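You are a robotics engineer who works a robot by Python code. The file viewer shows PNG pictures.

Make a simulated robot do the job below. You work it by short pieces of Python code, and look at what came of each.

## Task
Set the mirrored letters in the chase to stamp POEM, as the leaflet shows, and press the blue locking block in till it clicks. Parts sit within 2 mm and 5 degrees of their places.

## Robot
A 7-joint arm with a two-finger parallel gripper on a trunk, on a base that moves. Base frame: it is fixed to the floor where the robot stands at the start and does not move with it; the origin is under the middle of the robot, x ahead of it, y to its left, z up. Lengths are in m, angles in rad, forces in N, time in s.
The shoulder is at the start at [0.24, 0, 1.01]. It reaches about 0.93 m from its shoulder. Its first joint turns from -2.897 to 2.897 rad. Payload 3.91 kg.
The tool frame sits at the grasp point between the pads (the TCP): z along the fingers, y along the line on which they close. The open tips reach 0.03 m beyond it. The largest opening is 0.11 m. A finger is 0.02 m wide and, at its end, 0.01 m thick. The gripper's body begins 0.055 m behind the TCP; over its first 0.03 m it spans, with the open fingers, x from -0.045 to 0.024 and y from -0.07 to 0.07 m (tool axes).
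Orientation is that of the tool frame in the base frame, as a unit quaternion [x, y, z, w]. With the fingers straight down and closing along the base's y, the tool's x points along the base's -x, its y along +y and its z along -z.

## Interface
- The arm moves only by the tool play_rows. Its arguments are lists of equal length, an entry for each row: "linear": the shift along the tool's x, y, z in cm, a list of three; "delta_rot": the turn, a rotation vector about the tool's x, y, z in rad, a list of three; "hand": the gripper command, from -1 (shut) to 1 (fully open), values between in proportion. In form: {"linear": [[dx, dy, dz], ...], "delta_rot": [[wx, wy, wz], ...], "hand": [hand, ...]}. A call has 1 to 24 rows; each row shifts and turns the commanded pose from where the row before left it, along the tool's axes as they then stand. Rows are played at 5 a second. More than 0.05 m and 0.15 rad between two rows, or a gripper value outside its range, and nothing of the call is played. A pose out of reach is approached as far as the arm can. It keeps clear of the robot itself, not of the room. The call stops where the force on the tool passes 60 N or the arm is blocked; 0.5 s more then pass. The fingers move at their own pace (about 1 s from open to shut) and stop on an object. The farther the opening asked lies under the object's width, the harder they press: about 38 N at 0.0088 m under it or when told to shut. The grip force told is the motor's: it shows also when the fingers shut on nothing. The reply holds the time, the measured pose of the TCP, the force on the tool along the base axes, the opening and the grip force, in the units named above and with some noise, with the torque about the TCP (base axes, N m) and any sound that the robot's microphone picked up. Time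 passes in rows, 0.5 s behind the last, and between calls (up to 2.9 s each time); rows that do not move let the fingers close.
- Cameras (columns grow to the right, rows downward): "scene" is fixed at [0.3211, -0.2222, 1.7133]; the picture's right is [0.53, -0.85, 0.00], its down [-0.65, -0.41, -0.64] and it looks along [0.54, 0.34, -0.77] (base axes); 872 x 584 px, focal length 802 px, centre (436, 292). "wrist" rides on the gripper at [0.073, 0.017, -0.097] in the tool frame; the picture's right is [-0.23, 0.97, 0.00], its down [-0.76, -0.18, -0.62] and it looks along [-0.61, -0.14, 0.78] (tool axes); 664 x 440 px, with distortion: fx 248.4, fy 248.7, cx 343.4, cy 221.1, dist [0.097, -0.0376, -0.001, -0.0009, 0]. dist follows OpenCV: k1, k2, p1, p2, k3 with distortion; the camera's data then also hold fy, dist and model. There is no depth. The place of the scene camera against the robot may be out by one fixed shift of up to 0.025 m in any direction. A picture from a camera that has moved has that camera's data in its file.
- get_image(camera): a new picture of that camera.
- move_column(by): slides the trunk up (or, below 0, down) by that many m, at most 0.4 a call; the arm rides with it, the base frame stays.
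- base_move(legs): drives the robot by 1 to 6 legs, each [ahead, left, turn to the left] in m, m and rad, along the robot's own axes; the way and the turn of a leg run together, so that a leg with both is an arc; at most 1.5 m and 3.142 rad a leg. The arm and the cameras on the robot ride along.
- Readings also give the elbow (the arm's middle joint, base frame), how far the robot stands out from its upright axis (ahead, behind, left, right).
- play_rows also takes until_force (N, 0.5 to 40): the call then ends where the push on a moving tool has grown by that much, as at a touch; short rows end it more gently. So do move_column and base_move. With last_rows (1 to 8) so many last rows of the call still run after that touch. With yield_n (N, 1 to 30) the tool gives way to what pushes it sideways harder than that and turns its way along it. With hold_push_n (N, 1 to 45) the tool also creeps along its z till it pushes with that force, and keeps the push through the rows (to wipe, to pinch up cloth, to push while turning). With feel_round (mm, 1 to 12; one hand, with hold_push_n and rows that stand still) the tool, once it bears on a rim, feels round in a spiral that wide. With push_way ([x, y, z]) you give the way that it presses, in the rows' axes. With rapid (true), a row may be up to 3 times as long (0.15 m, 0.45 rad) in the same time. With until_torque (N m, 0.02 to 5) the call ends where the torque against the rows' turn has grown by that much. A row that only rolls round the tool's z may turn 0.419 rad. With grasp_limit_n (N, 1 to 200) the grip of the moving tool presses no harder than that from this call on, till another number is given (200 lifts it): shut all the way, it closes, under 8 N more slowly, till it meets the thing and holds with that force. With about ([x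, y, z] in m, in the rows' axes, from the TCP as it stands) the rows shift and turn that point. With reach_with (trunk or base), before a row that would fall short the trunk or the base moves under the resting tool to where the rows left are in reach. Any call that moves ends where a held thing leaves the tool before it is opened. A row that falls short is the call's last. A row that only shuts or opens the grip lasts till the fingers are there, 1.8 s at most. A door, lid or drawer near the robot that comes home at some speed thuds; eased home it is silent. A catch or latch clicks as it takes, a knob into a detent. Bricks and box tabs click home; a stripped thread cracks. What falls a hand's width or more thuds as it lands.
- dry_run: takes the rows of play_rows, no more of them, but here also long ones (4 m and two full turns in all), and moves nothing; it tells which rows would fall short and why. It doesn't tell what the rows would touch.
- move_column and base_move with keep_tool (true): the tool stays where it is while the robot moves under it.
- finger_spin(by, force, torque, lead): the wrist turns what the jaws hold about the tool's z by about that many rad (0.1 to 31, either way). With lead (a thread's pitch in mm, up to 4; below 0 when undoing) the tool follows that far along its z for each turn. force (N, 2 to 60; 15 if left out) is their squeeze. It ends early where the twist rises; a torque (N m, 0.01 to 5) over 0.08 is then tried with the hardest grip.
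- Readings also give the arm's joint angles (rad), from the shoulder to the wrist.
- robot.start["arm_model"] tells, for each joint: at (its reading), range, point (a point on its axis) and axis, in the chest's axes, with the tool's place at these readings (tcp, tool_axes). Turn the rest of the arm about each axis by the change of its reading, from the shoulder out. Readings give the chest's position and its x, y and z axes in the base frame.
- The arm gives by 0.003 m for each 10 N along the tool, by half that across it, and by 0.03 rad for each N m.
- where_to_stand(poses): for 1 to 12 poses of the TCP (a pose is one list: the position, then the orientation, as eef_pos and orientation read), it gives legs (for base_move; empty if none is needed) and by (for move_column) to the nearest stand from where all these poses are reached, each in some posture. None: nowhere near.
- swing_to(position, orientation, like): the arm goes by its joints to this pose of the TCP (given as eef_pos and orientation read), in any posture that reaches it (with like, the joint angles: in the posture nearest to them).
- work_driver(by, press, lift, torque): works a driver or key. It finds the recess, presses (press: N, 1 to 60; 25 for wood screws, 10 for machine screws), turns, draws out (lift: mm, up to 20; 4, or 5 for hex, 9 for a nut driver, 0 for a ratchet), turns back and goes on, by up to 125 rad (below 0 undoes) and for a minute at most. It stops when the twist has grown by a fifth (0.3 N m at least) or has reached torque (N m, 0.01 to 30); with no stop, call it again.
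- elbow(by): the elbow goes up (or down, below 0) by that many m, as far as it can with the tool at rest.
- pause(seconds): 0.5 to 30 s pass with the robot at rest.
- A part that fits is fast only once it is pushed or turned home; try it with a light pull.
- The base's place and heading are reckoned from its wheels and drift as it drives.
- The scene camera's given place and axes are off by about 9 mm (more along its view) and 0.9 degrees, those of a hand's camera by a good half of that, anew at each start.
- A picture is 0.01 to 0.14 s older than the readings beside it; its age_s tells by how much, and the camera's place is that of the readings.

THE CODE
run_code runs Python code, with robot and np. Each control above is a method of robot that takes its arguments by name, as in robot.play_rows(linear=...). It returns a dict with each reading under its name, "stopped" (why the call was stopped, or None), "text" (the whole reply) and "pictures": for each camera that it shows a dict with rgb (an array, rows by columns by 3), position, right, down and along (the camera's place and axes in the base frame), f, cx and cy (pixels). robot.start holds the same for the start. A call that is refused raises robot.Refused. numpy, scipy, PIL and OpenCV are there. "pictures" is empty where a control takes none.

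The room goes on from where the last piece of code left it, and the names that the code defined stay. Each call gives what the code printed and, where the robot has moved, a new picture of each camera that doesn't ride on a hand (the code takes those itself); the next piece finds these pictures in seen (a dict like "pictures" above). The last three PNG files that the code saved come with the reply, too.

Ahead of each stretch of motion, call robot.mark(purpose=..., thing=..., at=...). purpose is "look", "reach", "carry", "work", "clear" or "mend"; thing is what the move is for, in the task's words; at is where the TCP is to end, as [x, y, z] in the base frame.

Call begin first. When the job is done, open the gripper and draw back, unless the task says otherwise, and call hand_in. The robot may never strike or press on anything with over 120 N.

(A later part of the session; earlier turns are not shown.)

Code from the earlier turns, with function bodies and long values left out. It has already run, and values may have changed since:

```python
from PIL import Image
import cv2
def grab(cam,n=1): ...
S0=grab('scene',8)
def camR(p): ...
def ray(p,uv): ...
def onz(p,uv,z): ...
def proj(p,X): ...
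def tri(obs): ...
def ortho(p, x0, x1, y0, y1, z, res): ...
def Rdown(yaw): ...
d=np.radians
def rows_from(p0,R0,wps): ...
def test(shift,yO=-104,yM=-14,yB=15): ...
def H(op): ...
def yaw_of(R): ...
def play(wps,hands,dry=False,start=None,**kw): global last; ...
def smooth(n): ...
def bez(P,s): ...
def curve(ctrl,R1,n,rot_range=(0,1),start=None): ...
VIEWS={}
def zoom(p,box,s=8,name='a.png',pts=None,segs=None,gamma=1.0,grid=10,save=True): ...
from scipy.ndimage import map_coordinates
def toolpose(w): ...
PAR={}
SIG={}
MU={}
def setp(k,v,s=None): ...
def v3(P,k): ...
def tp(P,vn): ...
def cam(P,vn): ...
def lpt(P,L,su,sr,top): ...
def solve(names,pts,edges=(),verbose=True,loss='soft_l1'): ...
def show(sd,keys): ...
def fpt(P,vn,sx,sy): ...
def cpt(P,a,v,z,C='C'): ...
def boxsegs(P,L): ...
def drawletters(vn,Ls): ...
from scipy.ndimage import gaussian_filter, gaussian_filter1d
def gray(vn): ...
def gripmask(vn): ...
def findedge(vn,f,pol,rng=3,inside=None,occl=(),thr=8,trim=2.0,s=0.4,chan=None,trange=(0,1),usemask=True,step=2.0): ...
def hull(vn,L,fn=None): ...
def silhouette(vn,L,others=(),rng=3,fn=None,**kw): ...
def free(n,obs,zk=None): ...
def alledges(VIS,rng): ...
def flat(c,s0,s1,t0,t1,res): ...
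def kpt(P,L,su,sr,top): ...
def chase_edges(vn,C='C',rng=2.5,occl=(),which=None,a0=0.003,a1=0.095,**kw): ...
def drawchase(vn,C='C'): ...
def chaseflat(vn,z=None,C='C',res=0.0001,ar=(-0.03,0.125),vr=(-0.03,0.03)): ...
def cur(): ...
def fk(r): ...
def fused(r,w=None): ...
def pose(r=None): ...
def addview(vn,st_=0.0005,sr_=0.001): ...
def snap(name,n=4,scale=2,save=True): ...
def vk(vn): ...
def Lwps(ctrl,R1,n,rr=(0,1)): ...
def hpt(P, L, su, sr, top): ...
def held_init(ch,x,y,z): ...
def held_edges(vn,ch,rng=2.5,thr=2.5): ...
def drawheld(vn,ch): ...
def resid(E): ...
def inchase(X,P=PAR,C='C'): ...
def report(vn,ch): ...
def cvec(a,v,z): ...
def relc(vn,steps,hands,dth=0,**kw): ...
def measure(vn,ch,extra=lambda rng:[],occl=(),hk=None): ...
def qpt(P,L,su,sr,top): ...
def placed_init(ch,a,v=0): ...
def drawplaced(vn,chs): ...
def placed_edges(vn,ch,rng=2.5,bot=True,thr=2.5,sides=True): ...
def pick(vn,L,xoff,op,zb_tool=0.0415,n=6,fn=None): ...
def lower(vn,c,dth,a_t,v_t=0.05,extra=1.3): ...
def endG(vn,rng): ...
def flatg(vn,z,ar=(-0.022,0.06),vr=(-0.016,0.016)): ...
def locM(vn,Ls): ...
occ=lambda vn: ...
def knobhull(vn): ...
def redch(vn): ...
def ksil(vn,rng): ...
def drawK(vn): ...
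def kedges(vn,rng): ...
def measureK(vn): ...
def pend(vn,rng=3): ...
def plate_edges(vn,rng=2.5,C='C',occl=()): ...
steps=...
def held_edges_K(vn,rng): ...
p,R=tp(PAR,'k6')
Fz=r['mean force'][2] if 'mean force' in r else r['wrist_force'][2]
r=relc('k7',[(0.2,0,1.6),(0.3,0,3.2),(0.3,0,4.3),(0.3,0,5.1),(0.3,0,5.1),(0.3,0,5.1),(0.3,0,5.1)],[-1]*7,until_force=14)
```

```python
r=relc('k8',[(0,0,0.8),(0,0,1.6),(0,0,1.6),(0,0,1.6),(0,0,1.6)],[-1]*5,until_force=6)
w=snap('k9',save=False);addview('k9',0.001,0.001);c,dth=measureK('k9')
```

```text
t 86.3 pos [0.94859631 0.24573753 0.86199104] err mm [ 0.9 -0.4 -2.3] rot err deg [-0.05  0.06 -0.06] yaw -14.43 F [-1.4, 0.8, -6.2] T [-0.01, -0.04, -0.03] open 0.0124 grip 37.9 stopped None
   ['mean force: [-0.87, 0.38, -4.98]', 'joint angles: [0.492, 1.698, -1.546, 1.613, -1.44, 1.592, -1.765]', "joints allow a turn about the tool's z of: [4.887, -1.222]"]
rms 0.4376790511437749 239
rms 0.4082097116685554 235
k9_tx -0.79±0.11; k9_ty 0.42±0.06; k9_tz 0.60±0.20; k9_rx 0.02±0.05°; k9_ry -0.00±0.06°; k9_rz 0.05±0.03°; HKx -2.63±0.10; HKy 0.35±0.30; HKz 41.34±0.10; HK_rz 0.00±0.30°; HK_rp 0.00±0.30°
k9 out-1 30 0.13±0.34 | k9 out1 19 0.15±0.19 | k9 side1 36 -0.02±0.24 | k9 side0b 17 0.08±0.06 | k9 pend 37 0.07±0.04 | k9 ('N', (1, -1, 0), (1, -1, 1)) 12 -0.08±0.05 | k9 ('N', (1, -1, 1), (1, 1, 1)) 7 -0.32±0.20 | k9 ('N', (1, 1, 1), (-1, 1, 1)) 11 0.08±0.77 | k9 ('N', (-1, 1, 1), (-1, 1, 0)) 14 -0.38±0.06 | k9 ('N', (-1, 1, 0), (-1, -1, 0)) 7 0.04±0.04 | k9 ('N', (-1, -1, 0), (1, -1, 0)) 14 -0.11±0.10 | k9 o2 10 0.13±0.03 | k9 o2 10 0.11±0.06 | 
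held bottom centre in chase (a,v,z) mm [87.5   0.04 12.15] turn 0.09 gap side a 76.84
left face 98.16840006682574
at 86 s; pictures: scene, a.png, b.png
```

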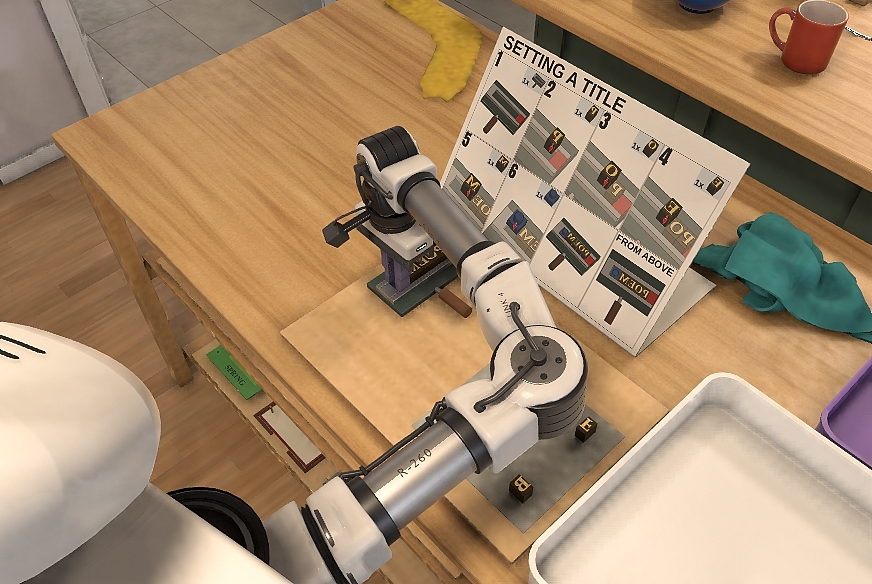

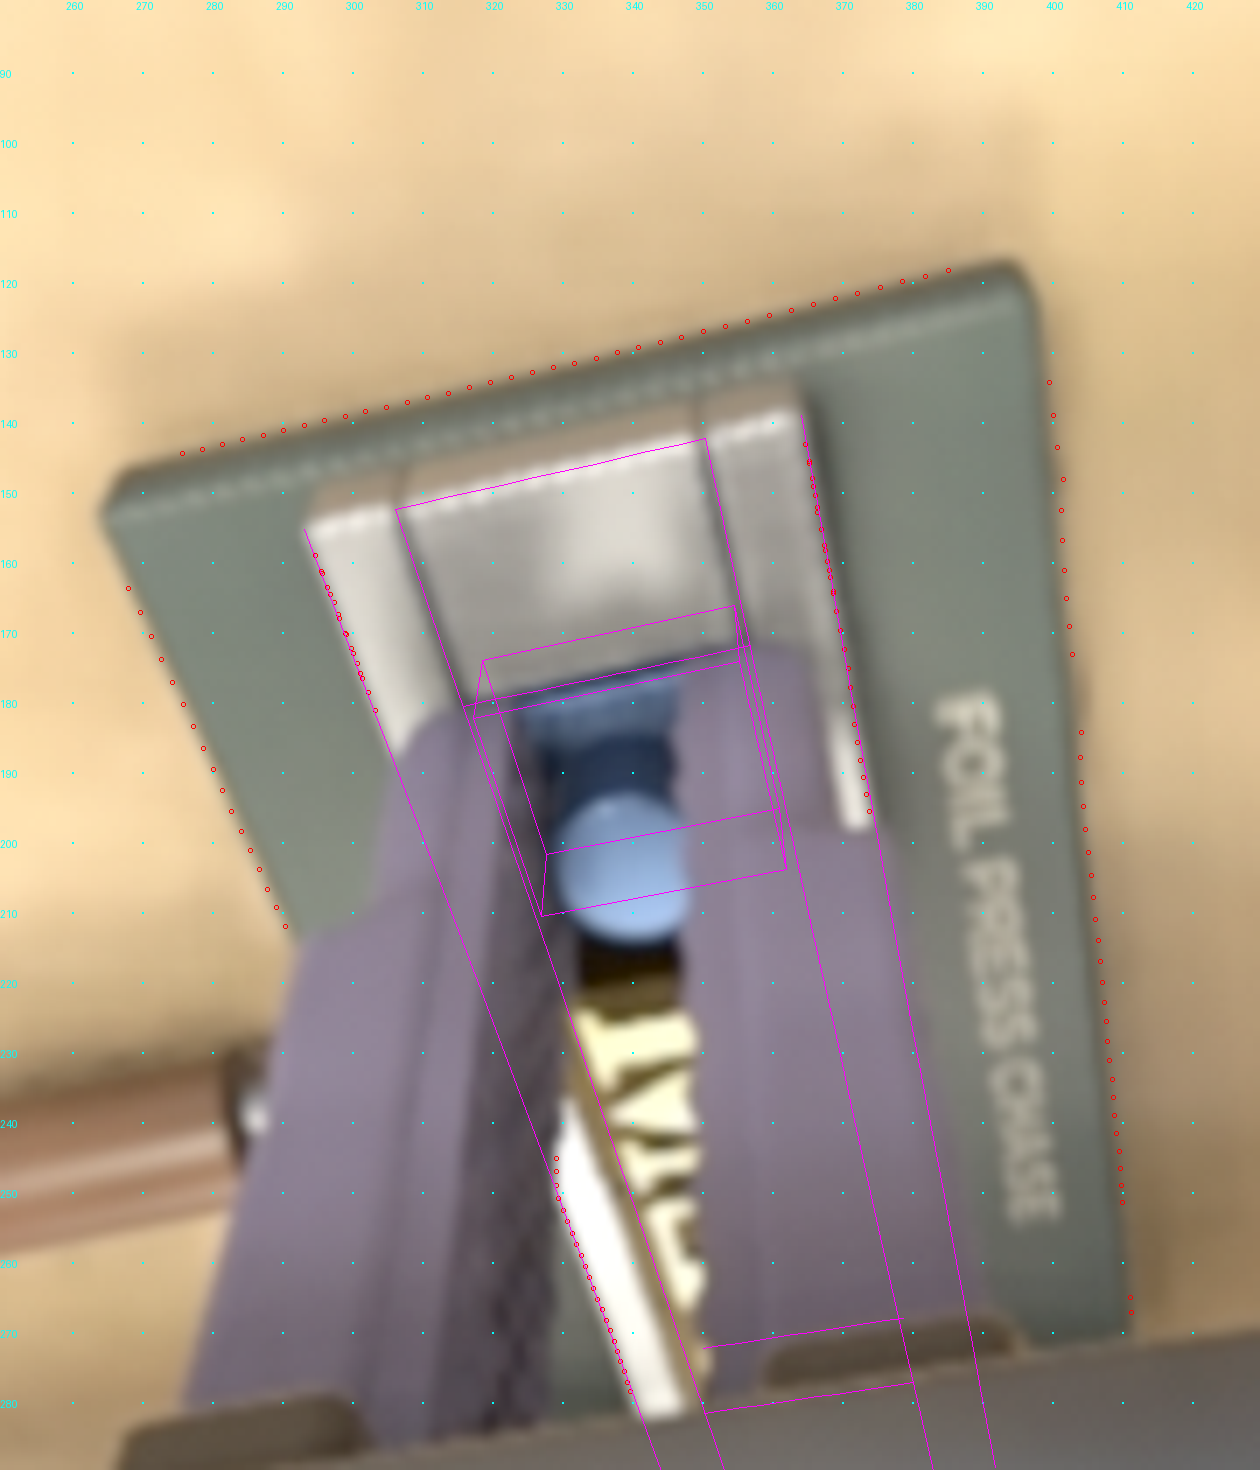

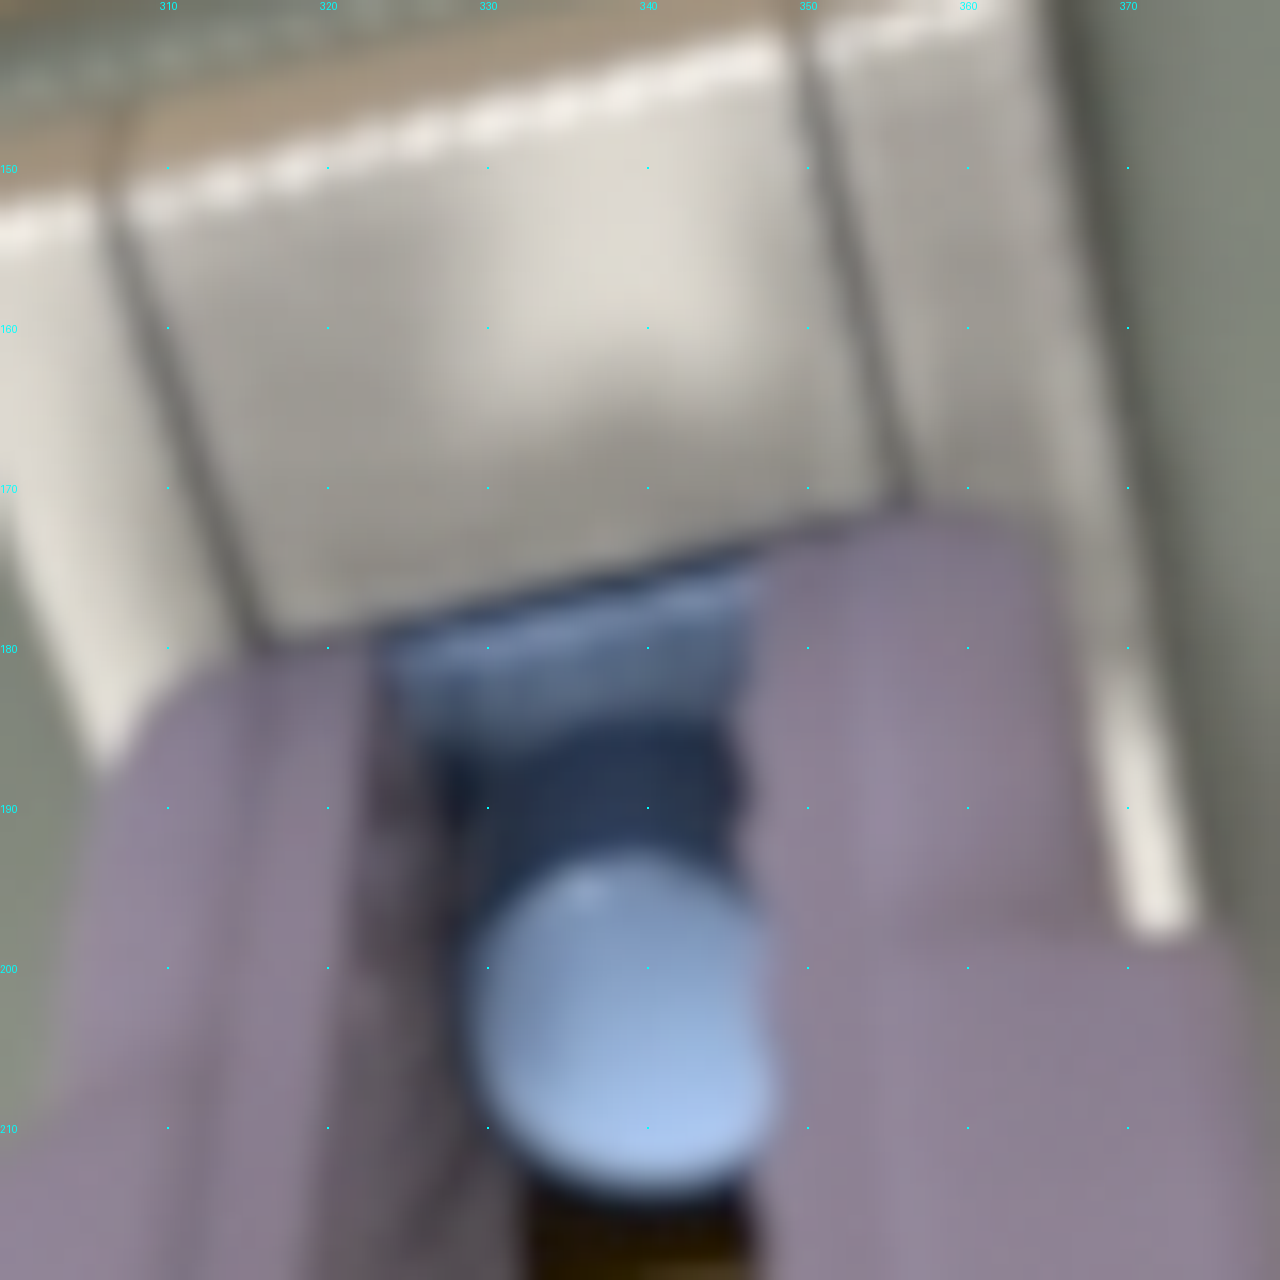

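```python
p,R=tp(PAR,'k9')
end=p+cvec(0.02,0.012,0.10)
robot.mark(purpose='clear',thing='blue locking block',at=[float(x) for x in end])
p1=p+[0,0,-0.001]
wps=[(p1,R),(p1,R)]+curve([p1+[0,0,0.05],p1+[0,0,0.08],end],R,9,start=(p1,R))
hands=[-1,H(0.03)]+[H(0.03)]+list(np.linspace(H(0.04),1,6))+[1,1]
play(wps,hands,start=(p,R))
w=snap('f1',n=8);addview('f1',0.001,0.001)
for rng in(3,2):
    hh=[hull('f1','q'+ch,qpt) for ch in 'POEM']
    E=chase_edges('f1',rng=rng,occl=hh,which=['out-1','out1'])+plate_edges('f1',rng,occl=hh)+silhouette('f1','N',rng=rng)
    sd,s=solve(vk('f1'),[],E)
resid(E)
S3=grab('scene',8);VIEWS['S3']=S3
zoom(S3,(360,225,480,320),12,'b.png',grid=0)
zg=PAR['zf']+PAR['h']+0.0015
Image.fromarray(np.vstack([chaseflat('f1',z=zg,vr=(-0.022,0.022)),chaseflat('f1',z=0.022,vr=(-0.022,0.022)),chaseflat('S3',z=zg,vr=(-0.022,0.022))])).save('a.png')
```

```text
t 89.6 pos [0.93205509 0.26365672 0.96390708] err mm [0.6 0.9 1.3] rot err deg [-0.32 -0.31  0.03] yaw -14.35 F [0.3, -0.1, 0.9] T [0.04, 0.02, -0.03] open 0.1097 grip 0.0 stopped None
   ['joint angles: [0.452, 1.834, -1.422, 1.569, -1.309, 1.719, -1.735]', "joints allow a turn about the tool's z of: [4.887, -1.222]"]
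rms 0.6728682166843206 218
rms 0.5689686076248682 214
f1 out-1 50 -0.09±0.08 | f1 out1 52 0.10±0.13 | f1 endR1 3 0.37±0.07 | f1 endR0 2 0.10±0.04 | f1 side1 20 -0.67±0.55 | f1 side0a 10 -0.08±0.07 | f1 side0b 15 -0.04±0.12 | f1 pend 22 0.06±0.06 | f1 ('N', (1, -1, 0), (1, -1, 1)) 5 0.09±0.03 | f1 ('N', (1, -1, 1), (1, 1, 1)) 5 -0.31±0.22 | f1 ('N', (1, 1, 1), (-1, 1, 1)) 5 0.78±0.92 | f1 ('N', (-1, 1, 1), (-1, 1, 0)) 6 -0.14±0.06 | f1 ('N', (-1, 1, 0), (-1, -1, 0)) 5 0.14±0.07 | f1 ('N', (-1, -1, 0), (1, -1, 0)) 8 0.14±0.09 |
at 90 s; pictures: scene, w.png, b.png, a.png
```

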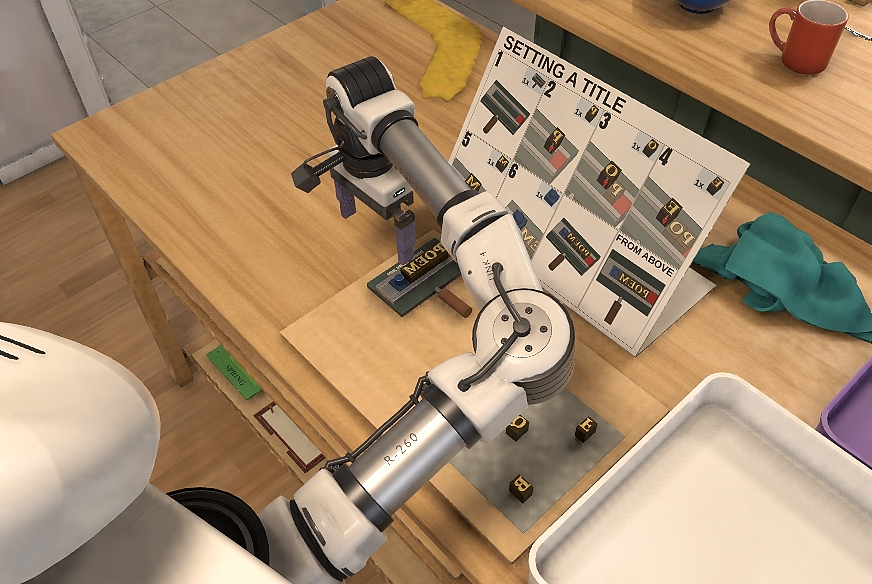

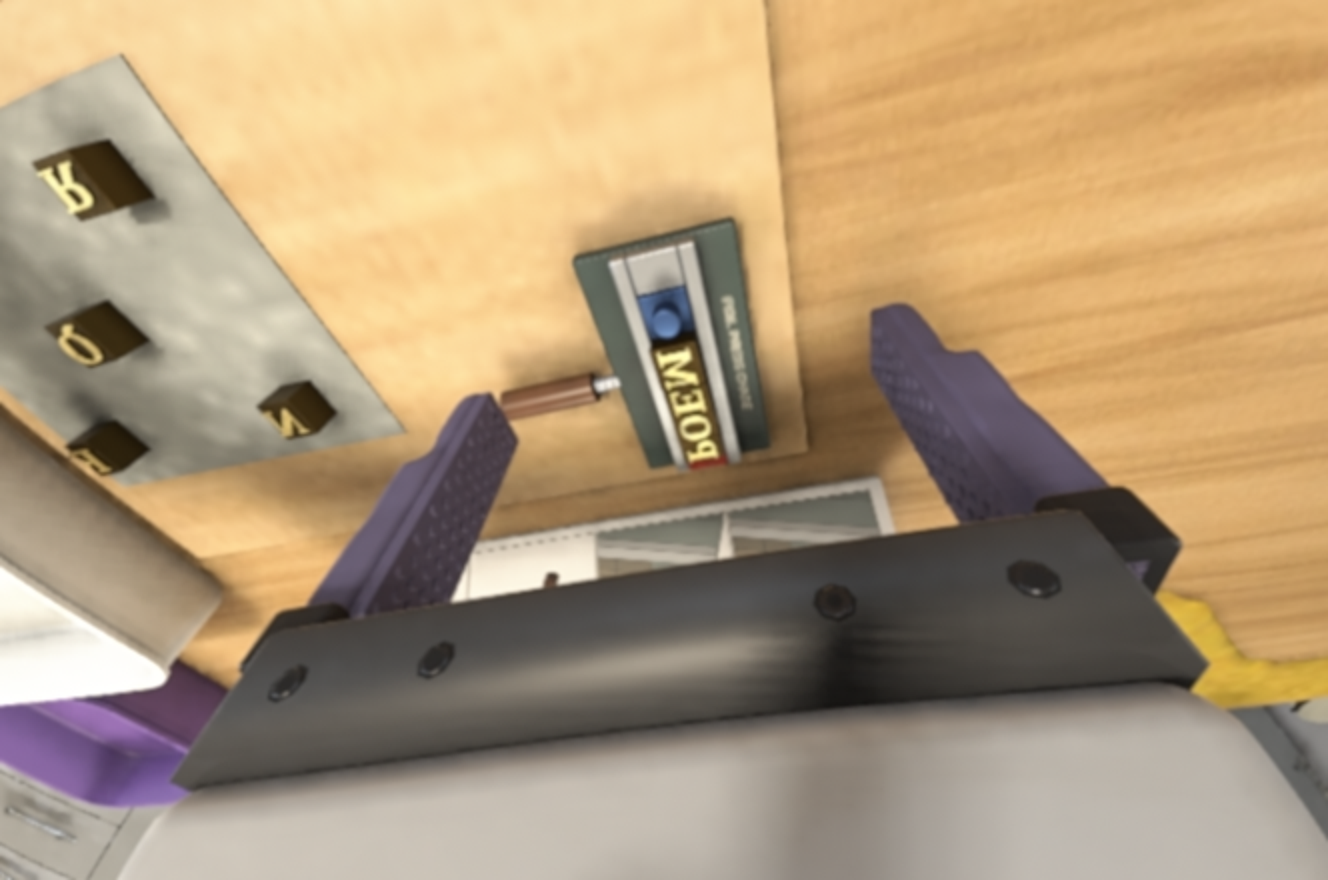

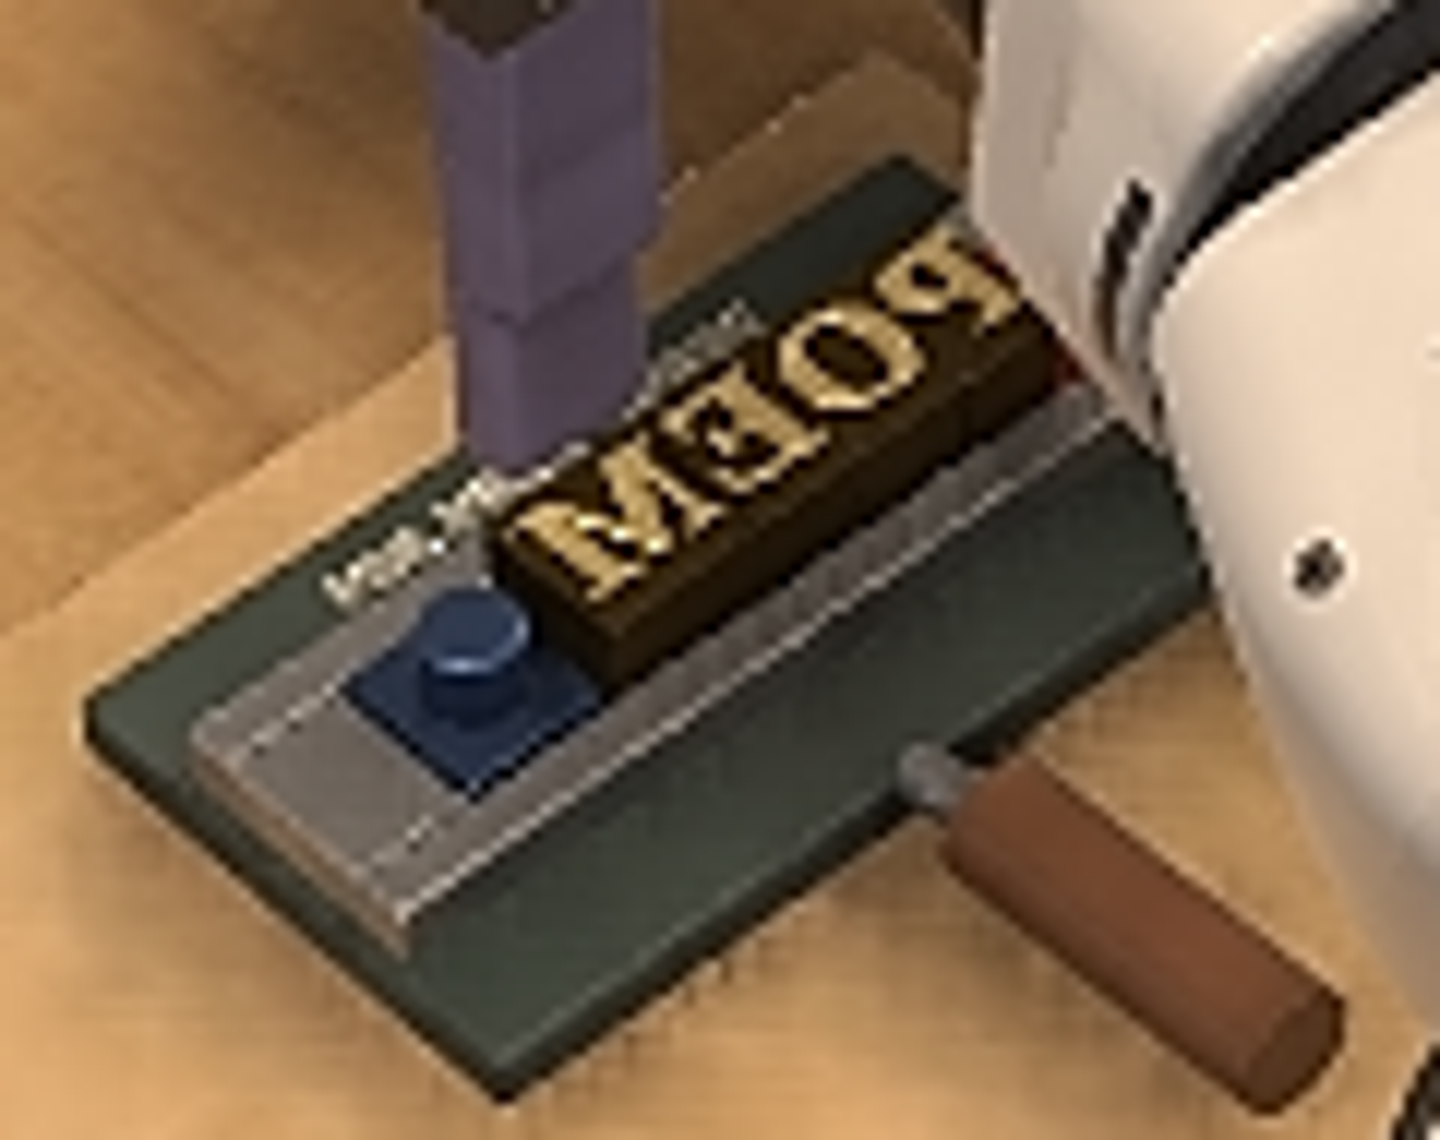

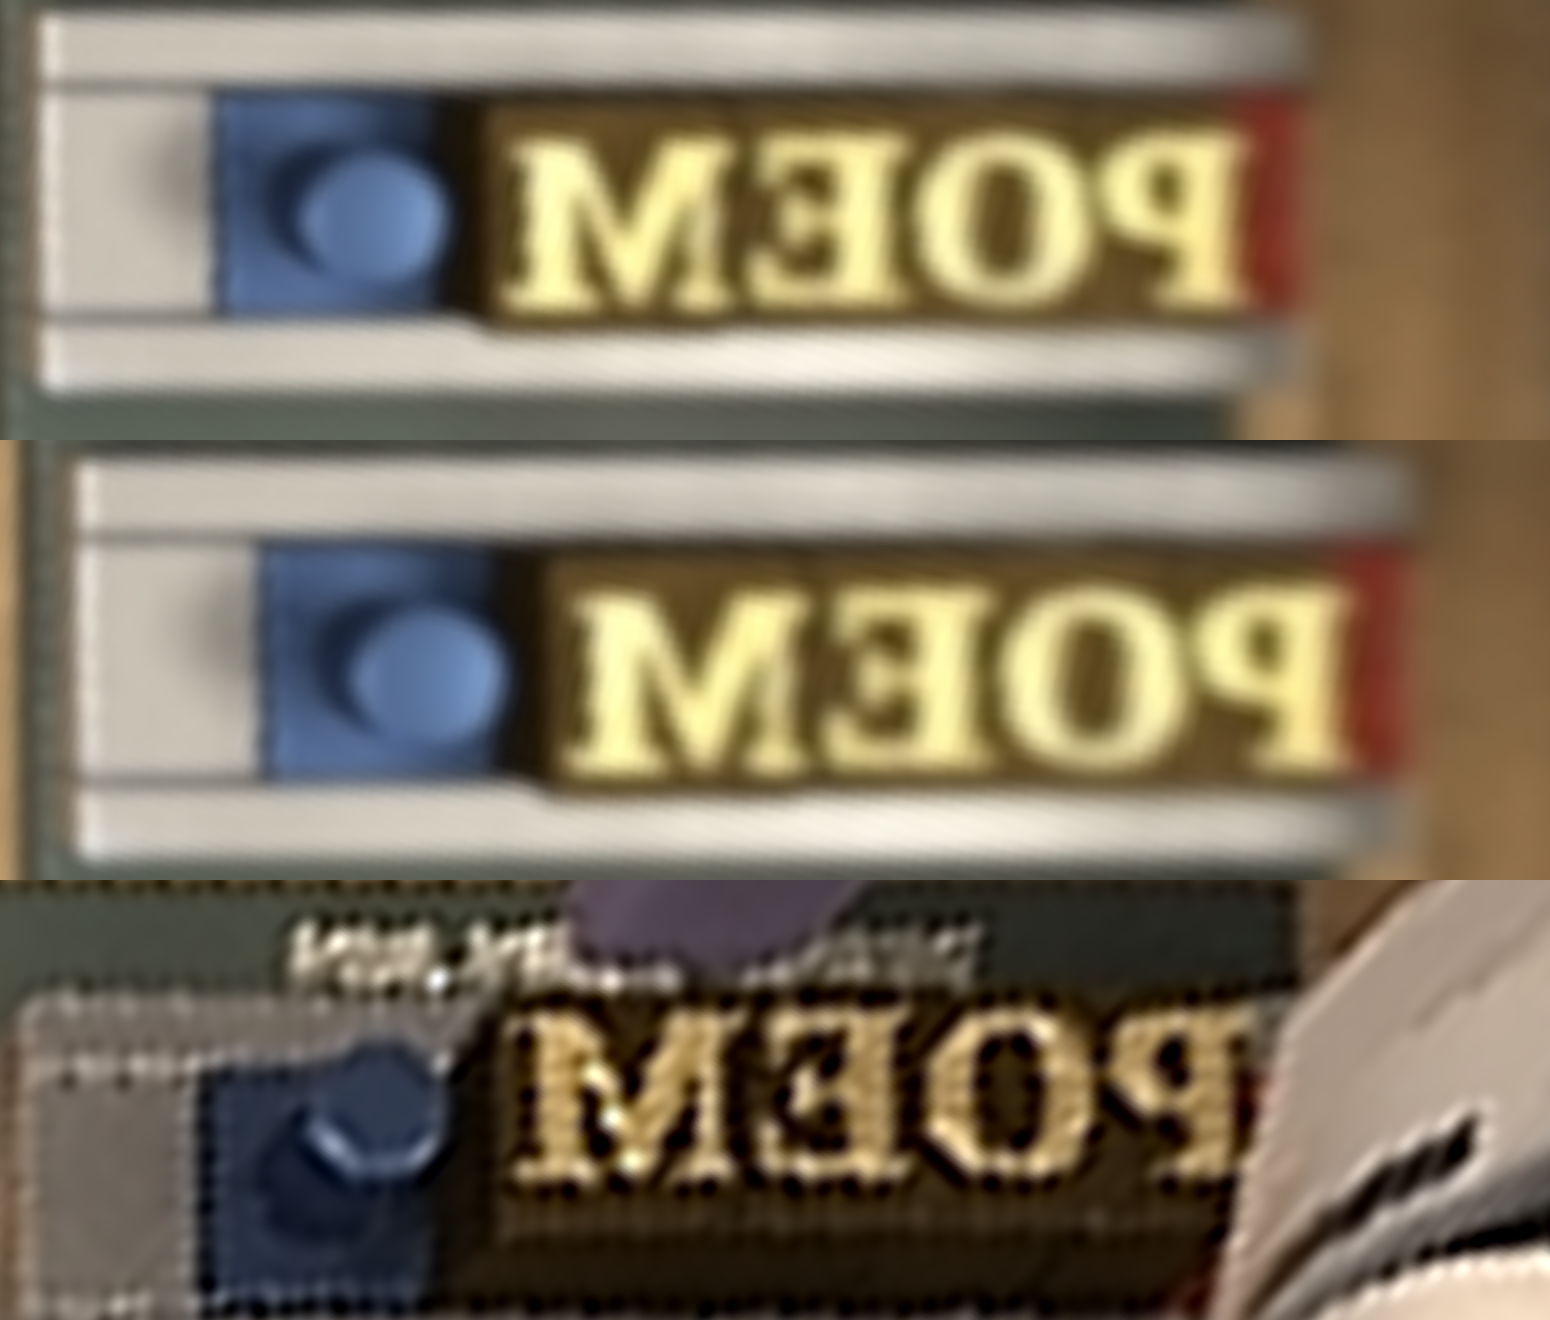

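```python
# rectify the leaflet's FROM ABOVE panel on the plate's corners
g=S0['rgb'].astype(float).mean(2)
c0=np.array([(612.0,248.5),(665.0,284.3),(647.5,315.8),(595.3,279.2)])
def fitline(a,b,ctr,skip=None):
    t=np.linspace(0.08,0.92,30)
    if skip: t=t[(t<skip[0])|(t>skip[1])]
    tg=(b-a)/np.linalg.norm(b-a);n=np.array([-tg[1],tg[0]]);n*=np.sign((a-ctr)@n);o=np.arange(-3,3.01,0.1);Q=[]
    for s_ in t:
        u=a+(b-a)*s_;pr=map_coordinates(g,[u[1]+o*n[1],u[0]+o*n[0]],order=1);dg=gaussian_filter1d(pr,4,order=1);Q.append(u+n*o[np.argmax(dg)])
    Q=np.array(Q);m=Q.mean(0);v=np.linalg.svd(Q-m)[2][0];return np.cross(np.r_[m,1],np.r_[m+v,1])
ctr=c0.mean(0);Ls=[fitline(c0[0],c0[1],ctr),fitline(c0[1],c0[2],ctr,(0.22,0.78)),fitline(c0[2],c0[3],ctr,(0.4,0.6)),fitline(c0[3],c0[0],ctr,(0.22,0.78))]
cc=np.array([np.cross(Ls[i-1],Ls[i]) for i in range(4)]);cc=cc[:,:2]/cc[:,2:];print(cc.round(1))
a0,a1=-19.6,117.8
dst=np.array([((125-a1)*10,220-395),((125-a0)*10,220-395),((125-a0)*10,220+395),((125-a1)*10,220+395)],np.float32)
Hm=cv2.getPerspectiveTransform(cc.astype(np.float32),dst)
leaf=cv2.warpPerspective(S0['rgb'],Hm,(1550,440),flags=cv2.INTER_CUBIC)
real=chaseflat('S2',z=zg+0.0006,vr=(-0.022,0.022));real2=chaseflat('f1',z=zg+0.0006,vr=(-0.022,0.022))
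def cents(im):
    a=im[125:315].astype(float);y=np.clip((a[...,0]+a[...,1])/2-a[...,2]*0.4-60,0,None).mean(0);aa=125-np.arange(len(y))*0.1;out=[]
    for lo,hi in [(1,15.8),(15.8,33.8),(33.8,51),(51,75)]:
        m=(aa>lo)&(aa<hi);out.append(round(float((y[m]*aa[m]).sum()/y[m].sum()),2))
    return out,y
for nm,im_ in [('leaflet',leaf),('scene',real),('wrist',real2)]: print(nm,cents(im_)[0])
yl=cents(leaf)[1];aa=125-np.arange(len(yl))*0.1
for nm,im_ in [('scene',real),('wrist',real2)]:
    yr=cents(im_)[1];o=[]
    for lo,hi in [(3,15),(17,33),(35,50),(53,73)]:
        idx=np.where((aa>lo)&(aa<hi))[0];sc=[np.corrcoef(yr[idx],yl[idx+k])[0,1] for k in range(-30,31)];o.append(((np.argmax(sc)-30)*0.1).round(1))
    print(nm,'offset from leaflet, mm (P,O,E,M)',o)
Image.fromarray(np.vstack([leaf,real,real2])).save('a.png')
df=np.abs(S3['rgb'].astype(int)-S0['rgb']).sum(2);Image.fromarray(np.clip(df*2,0,255).astype(np.uint8)).save('b.png')
```

```text
[[612.1 248.2]
 [665.3 284.5]
 [646.7 316.3]
 [595.3 279.5]]
leaflet [7.64, 25.2, 41.59, 63.85]
scene [7.11, 24.49, 41.15, 62.9]
wrist [7.81, 24.85, 41.74, 63.41]
scene offset from leaflet, mm (P,O,E,M) [np.float64(-0.5), np.float64(-0.9), np.float64(-0.9), np.float64(-0.7)]
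wrist offset from leaflet, mm (P,O,E,M) [np.float64(0.0), np.float64(-0.2), np.float64(-0.4), np.float64(-0.2)]
at 90 s; pictures: a.png, b.png
```

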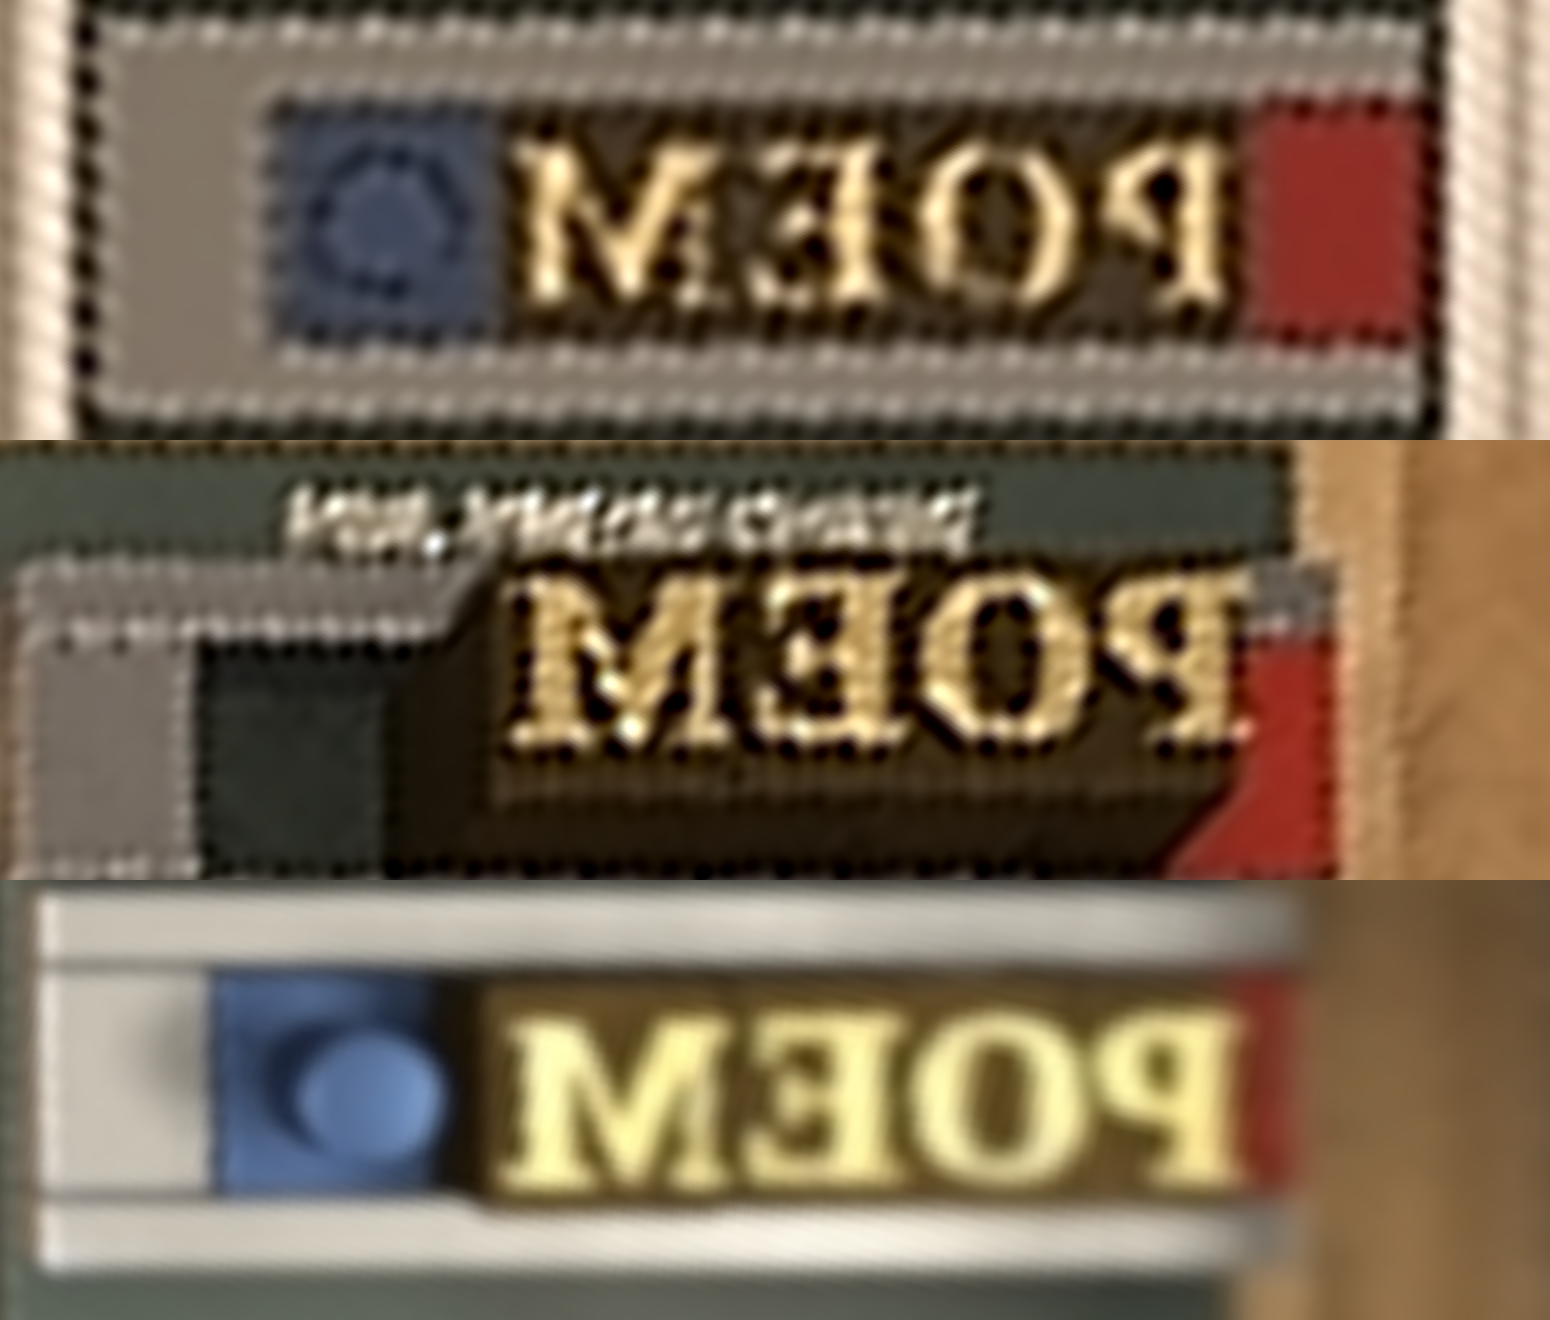

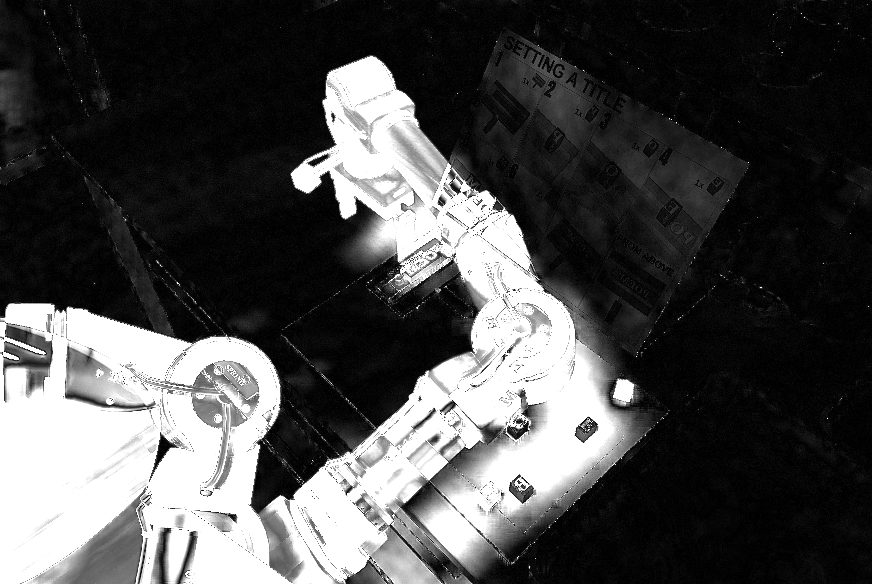

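Request:
hand_in()

```text
Handed in.
```

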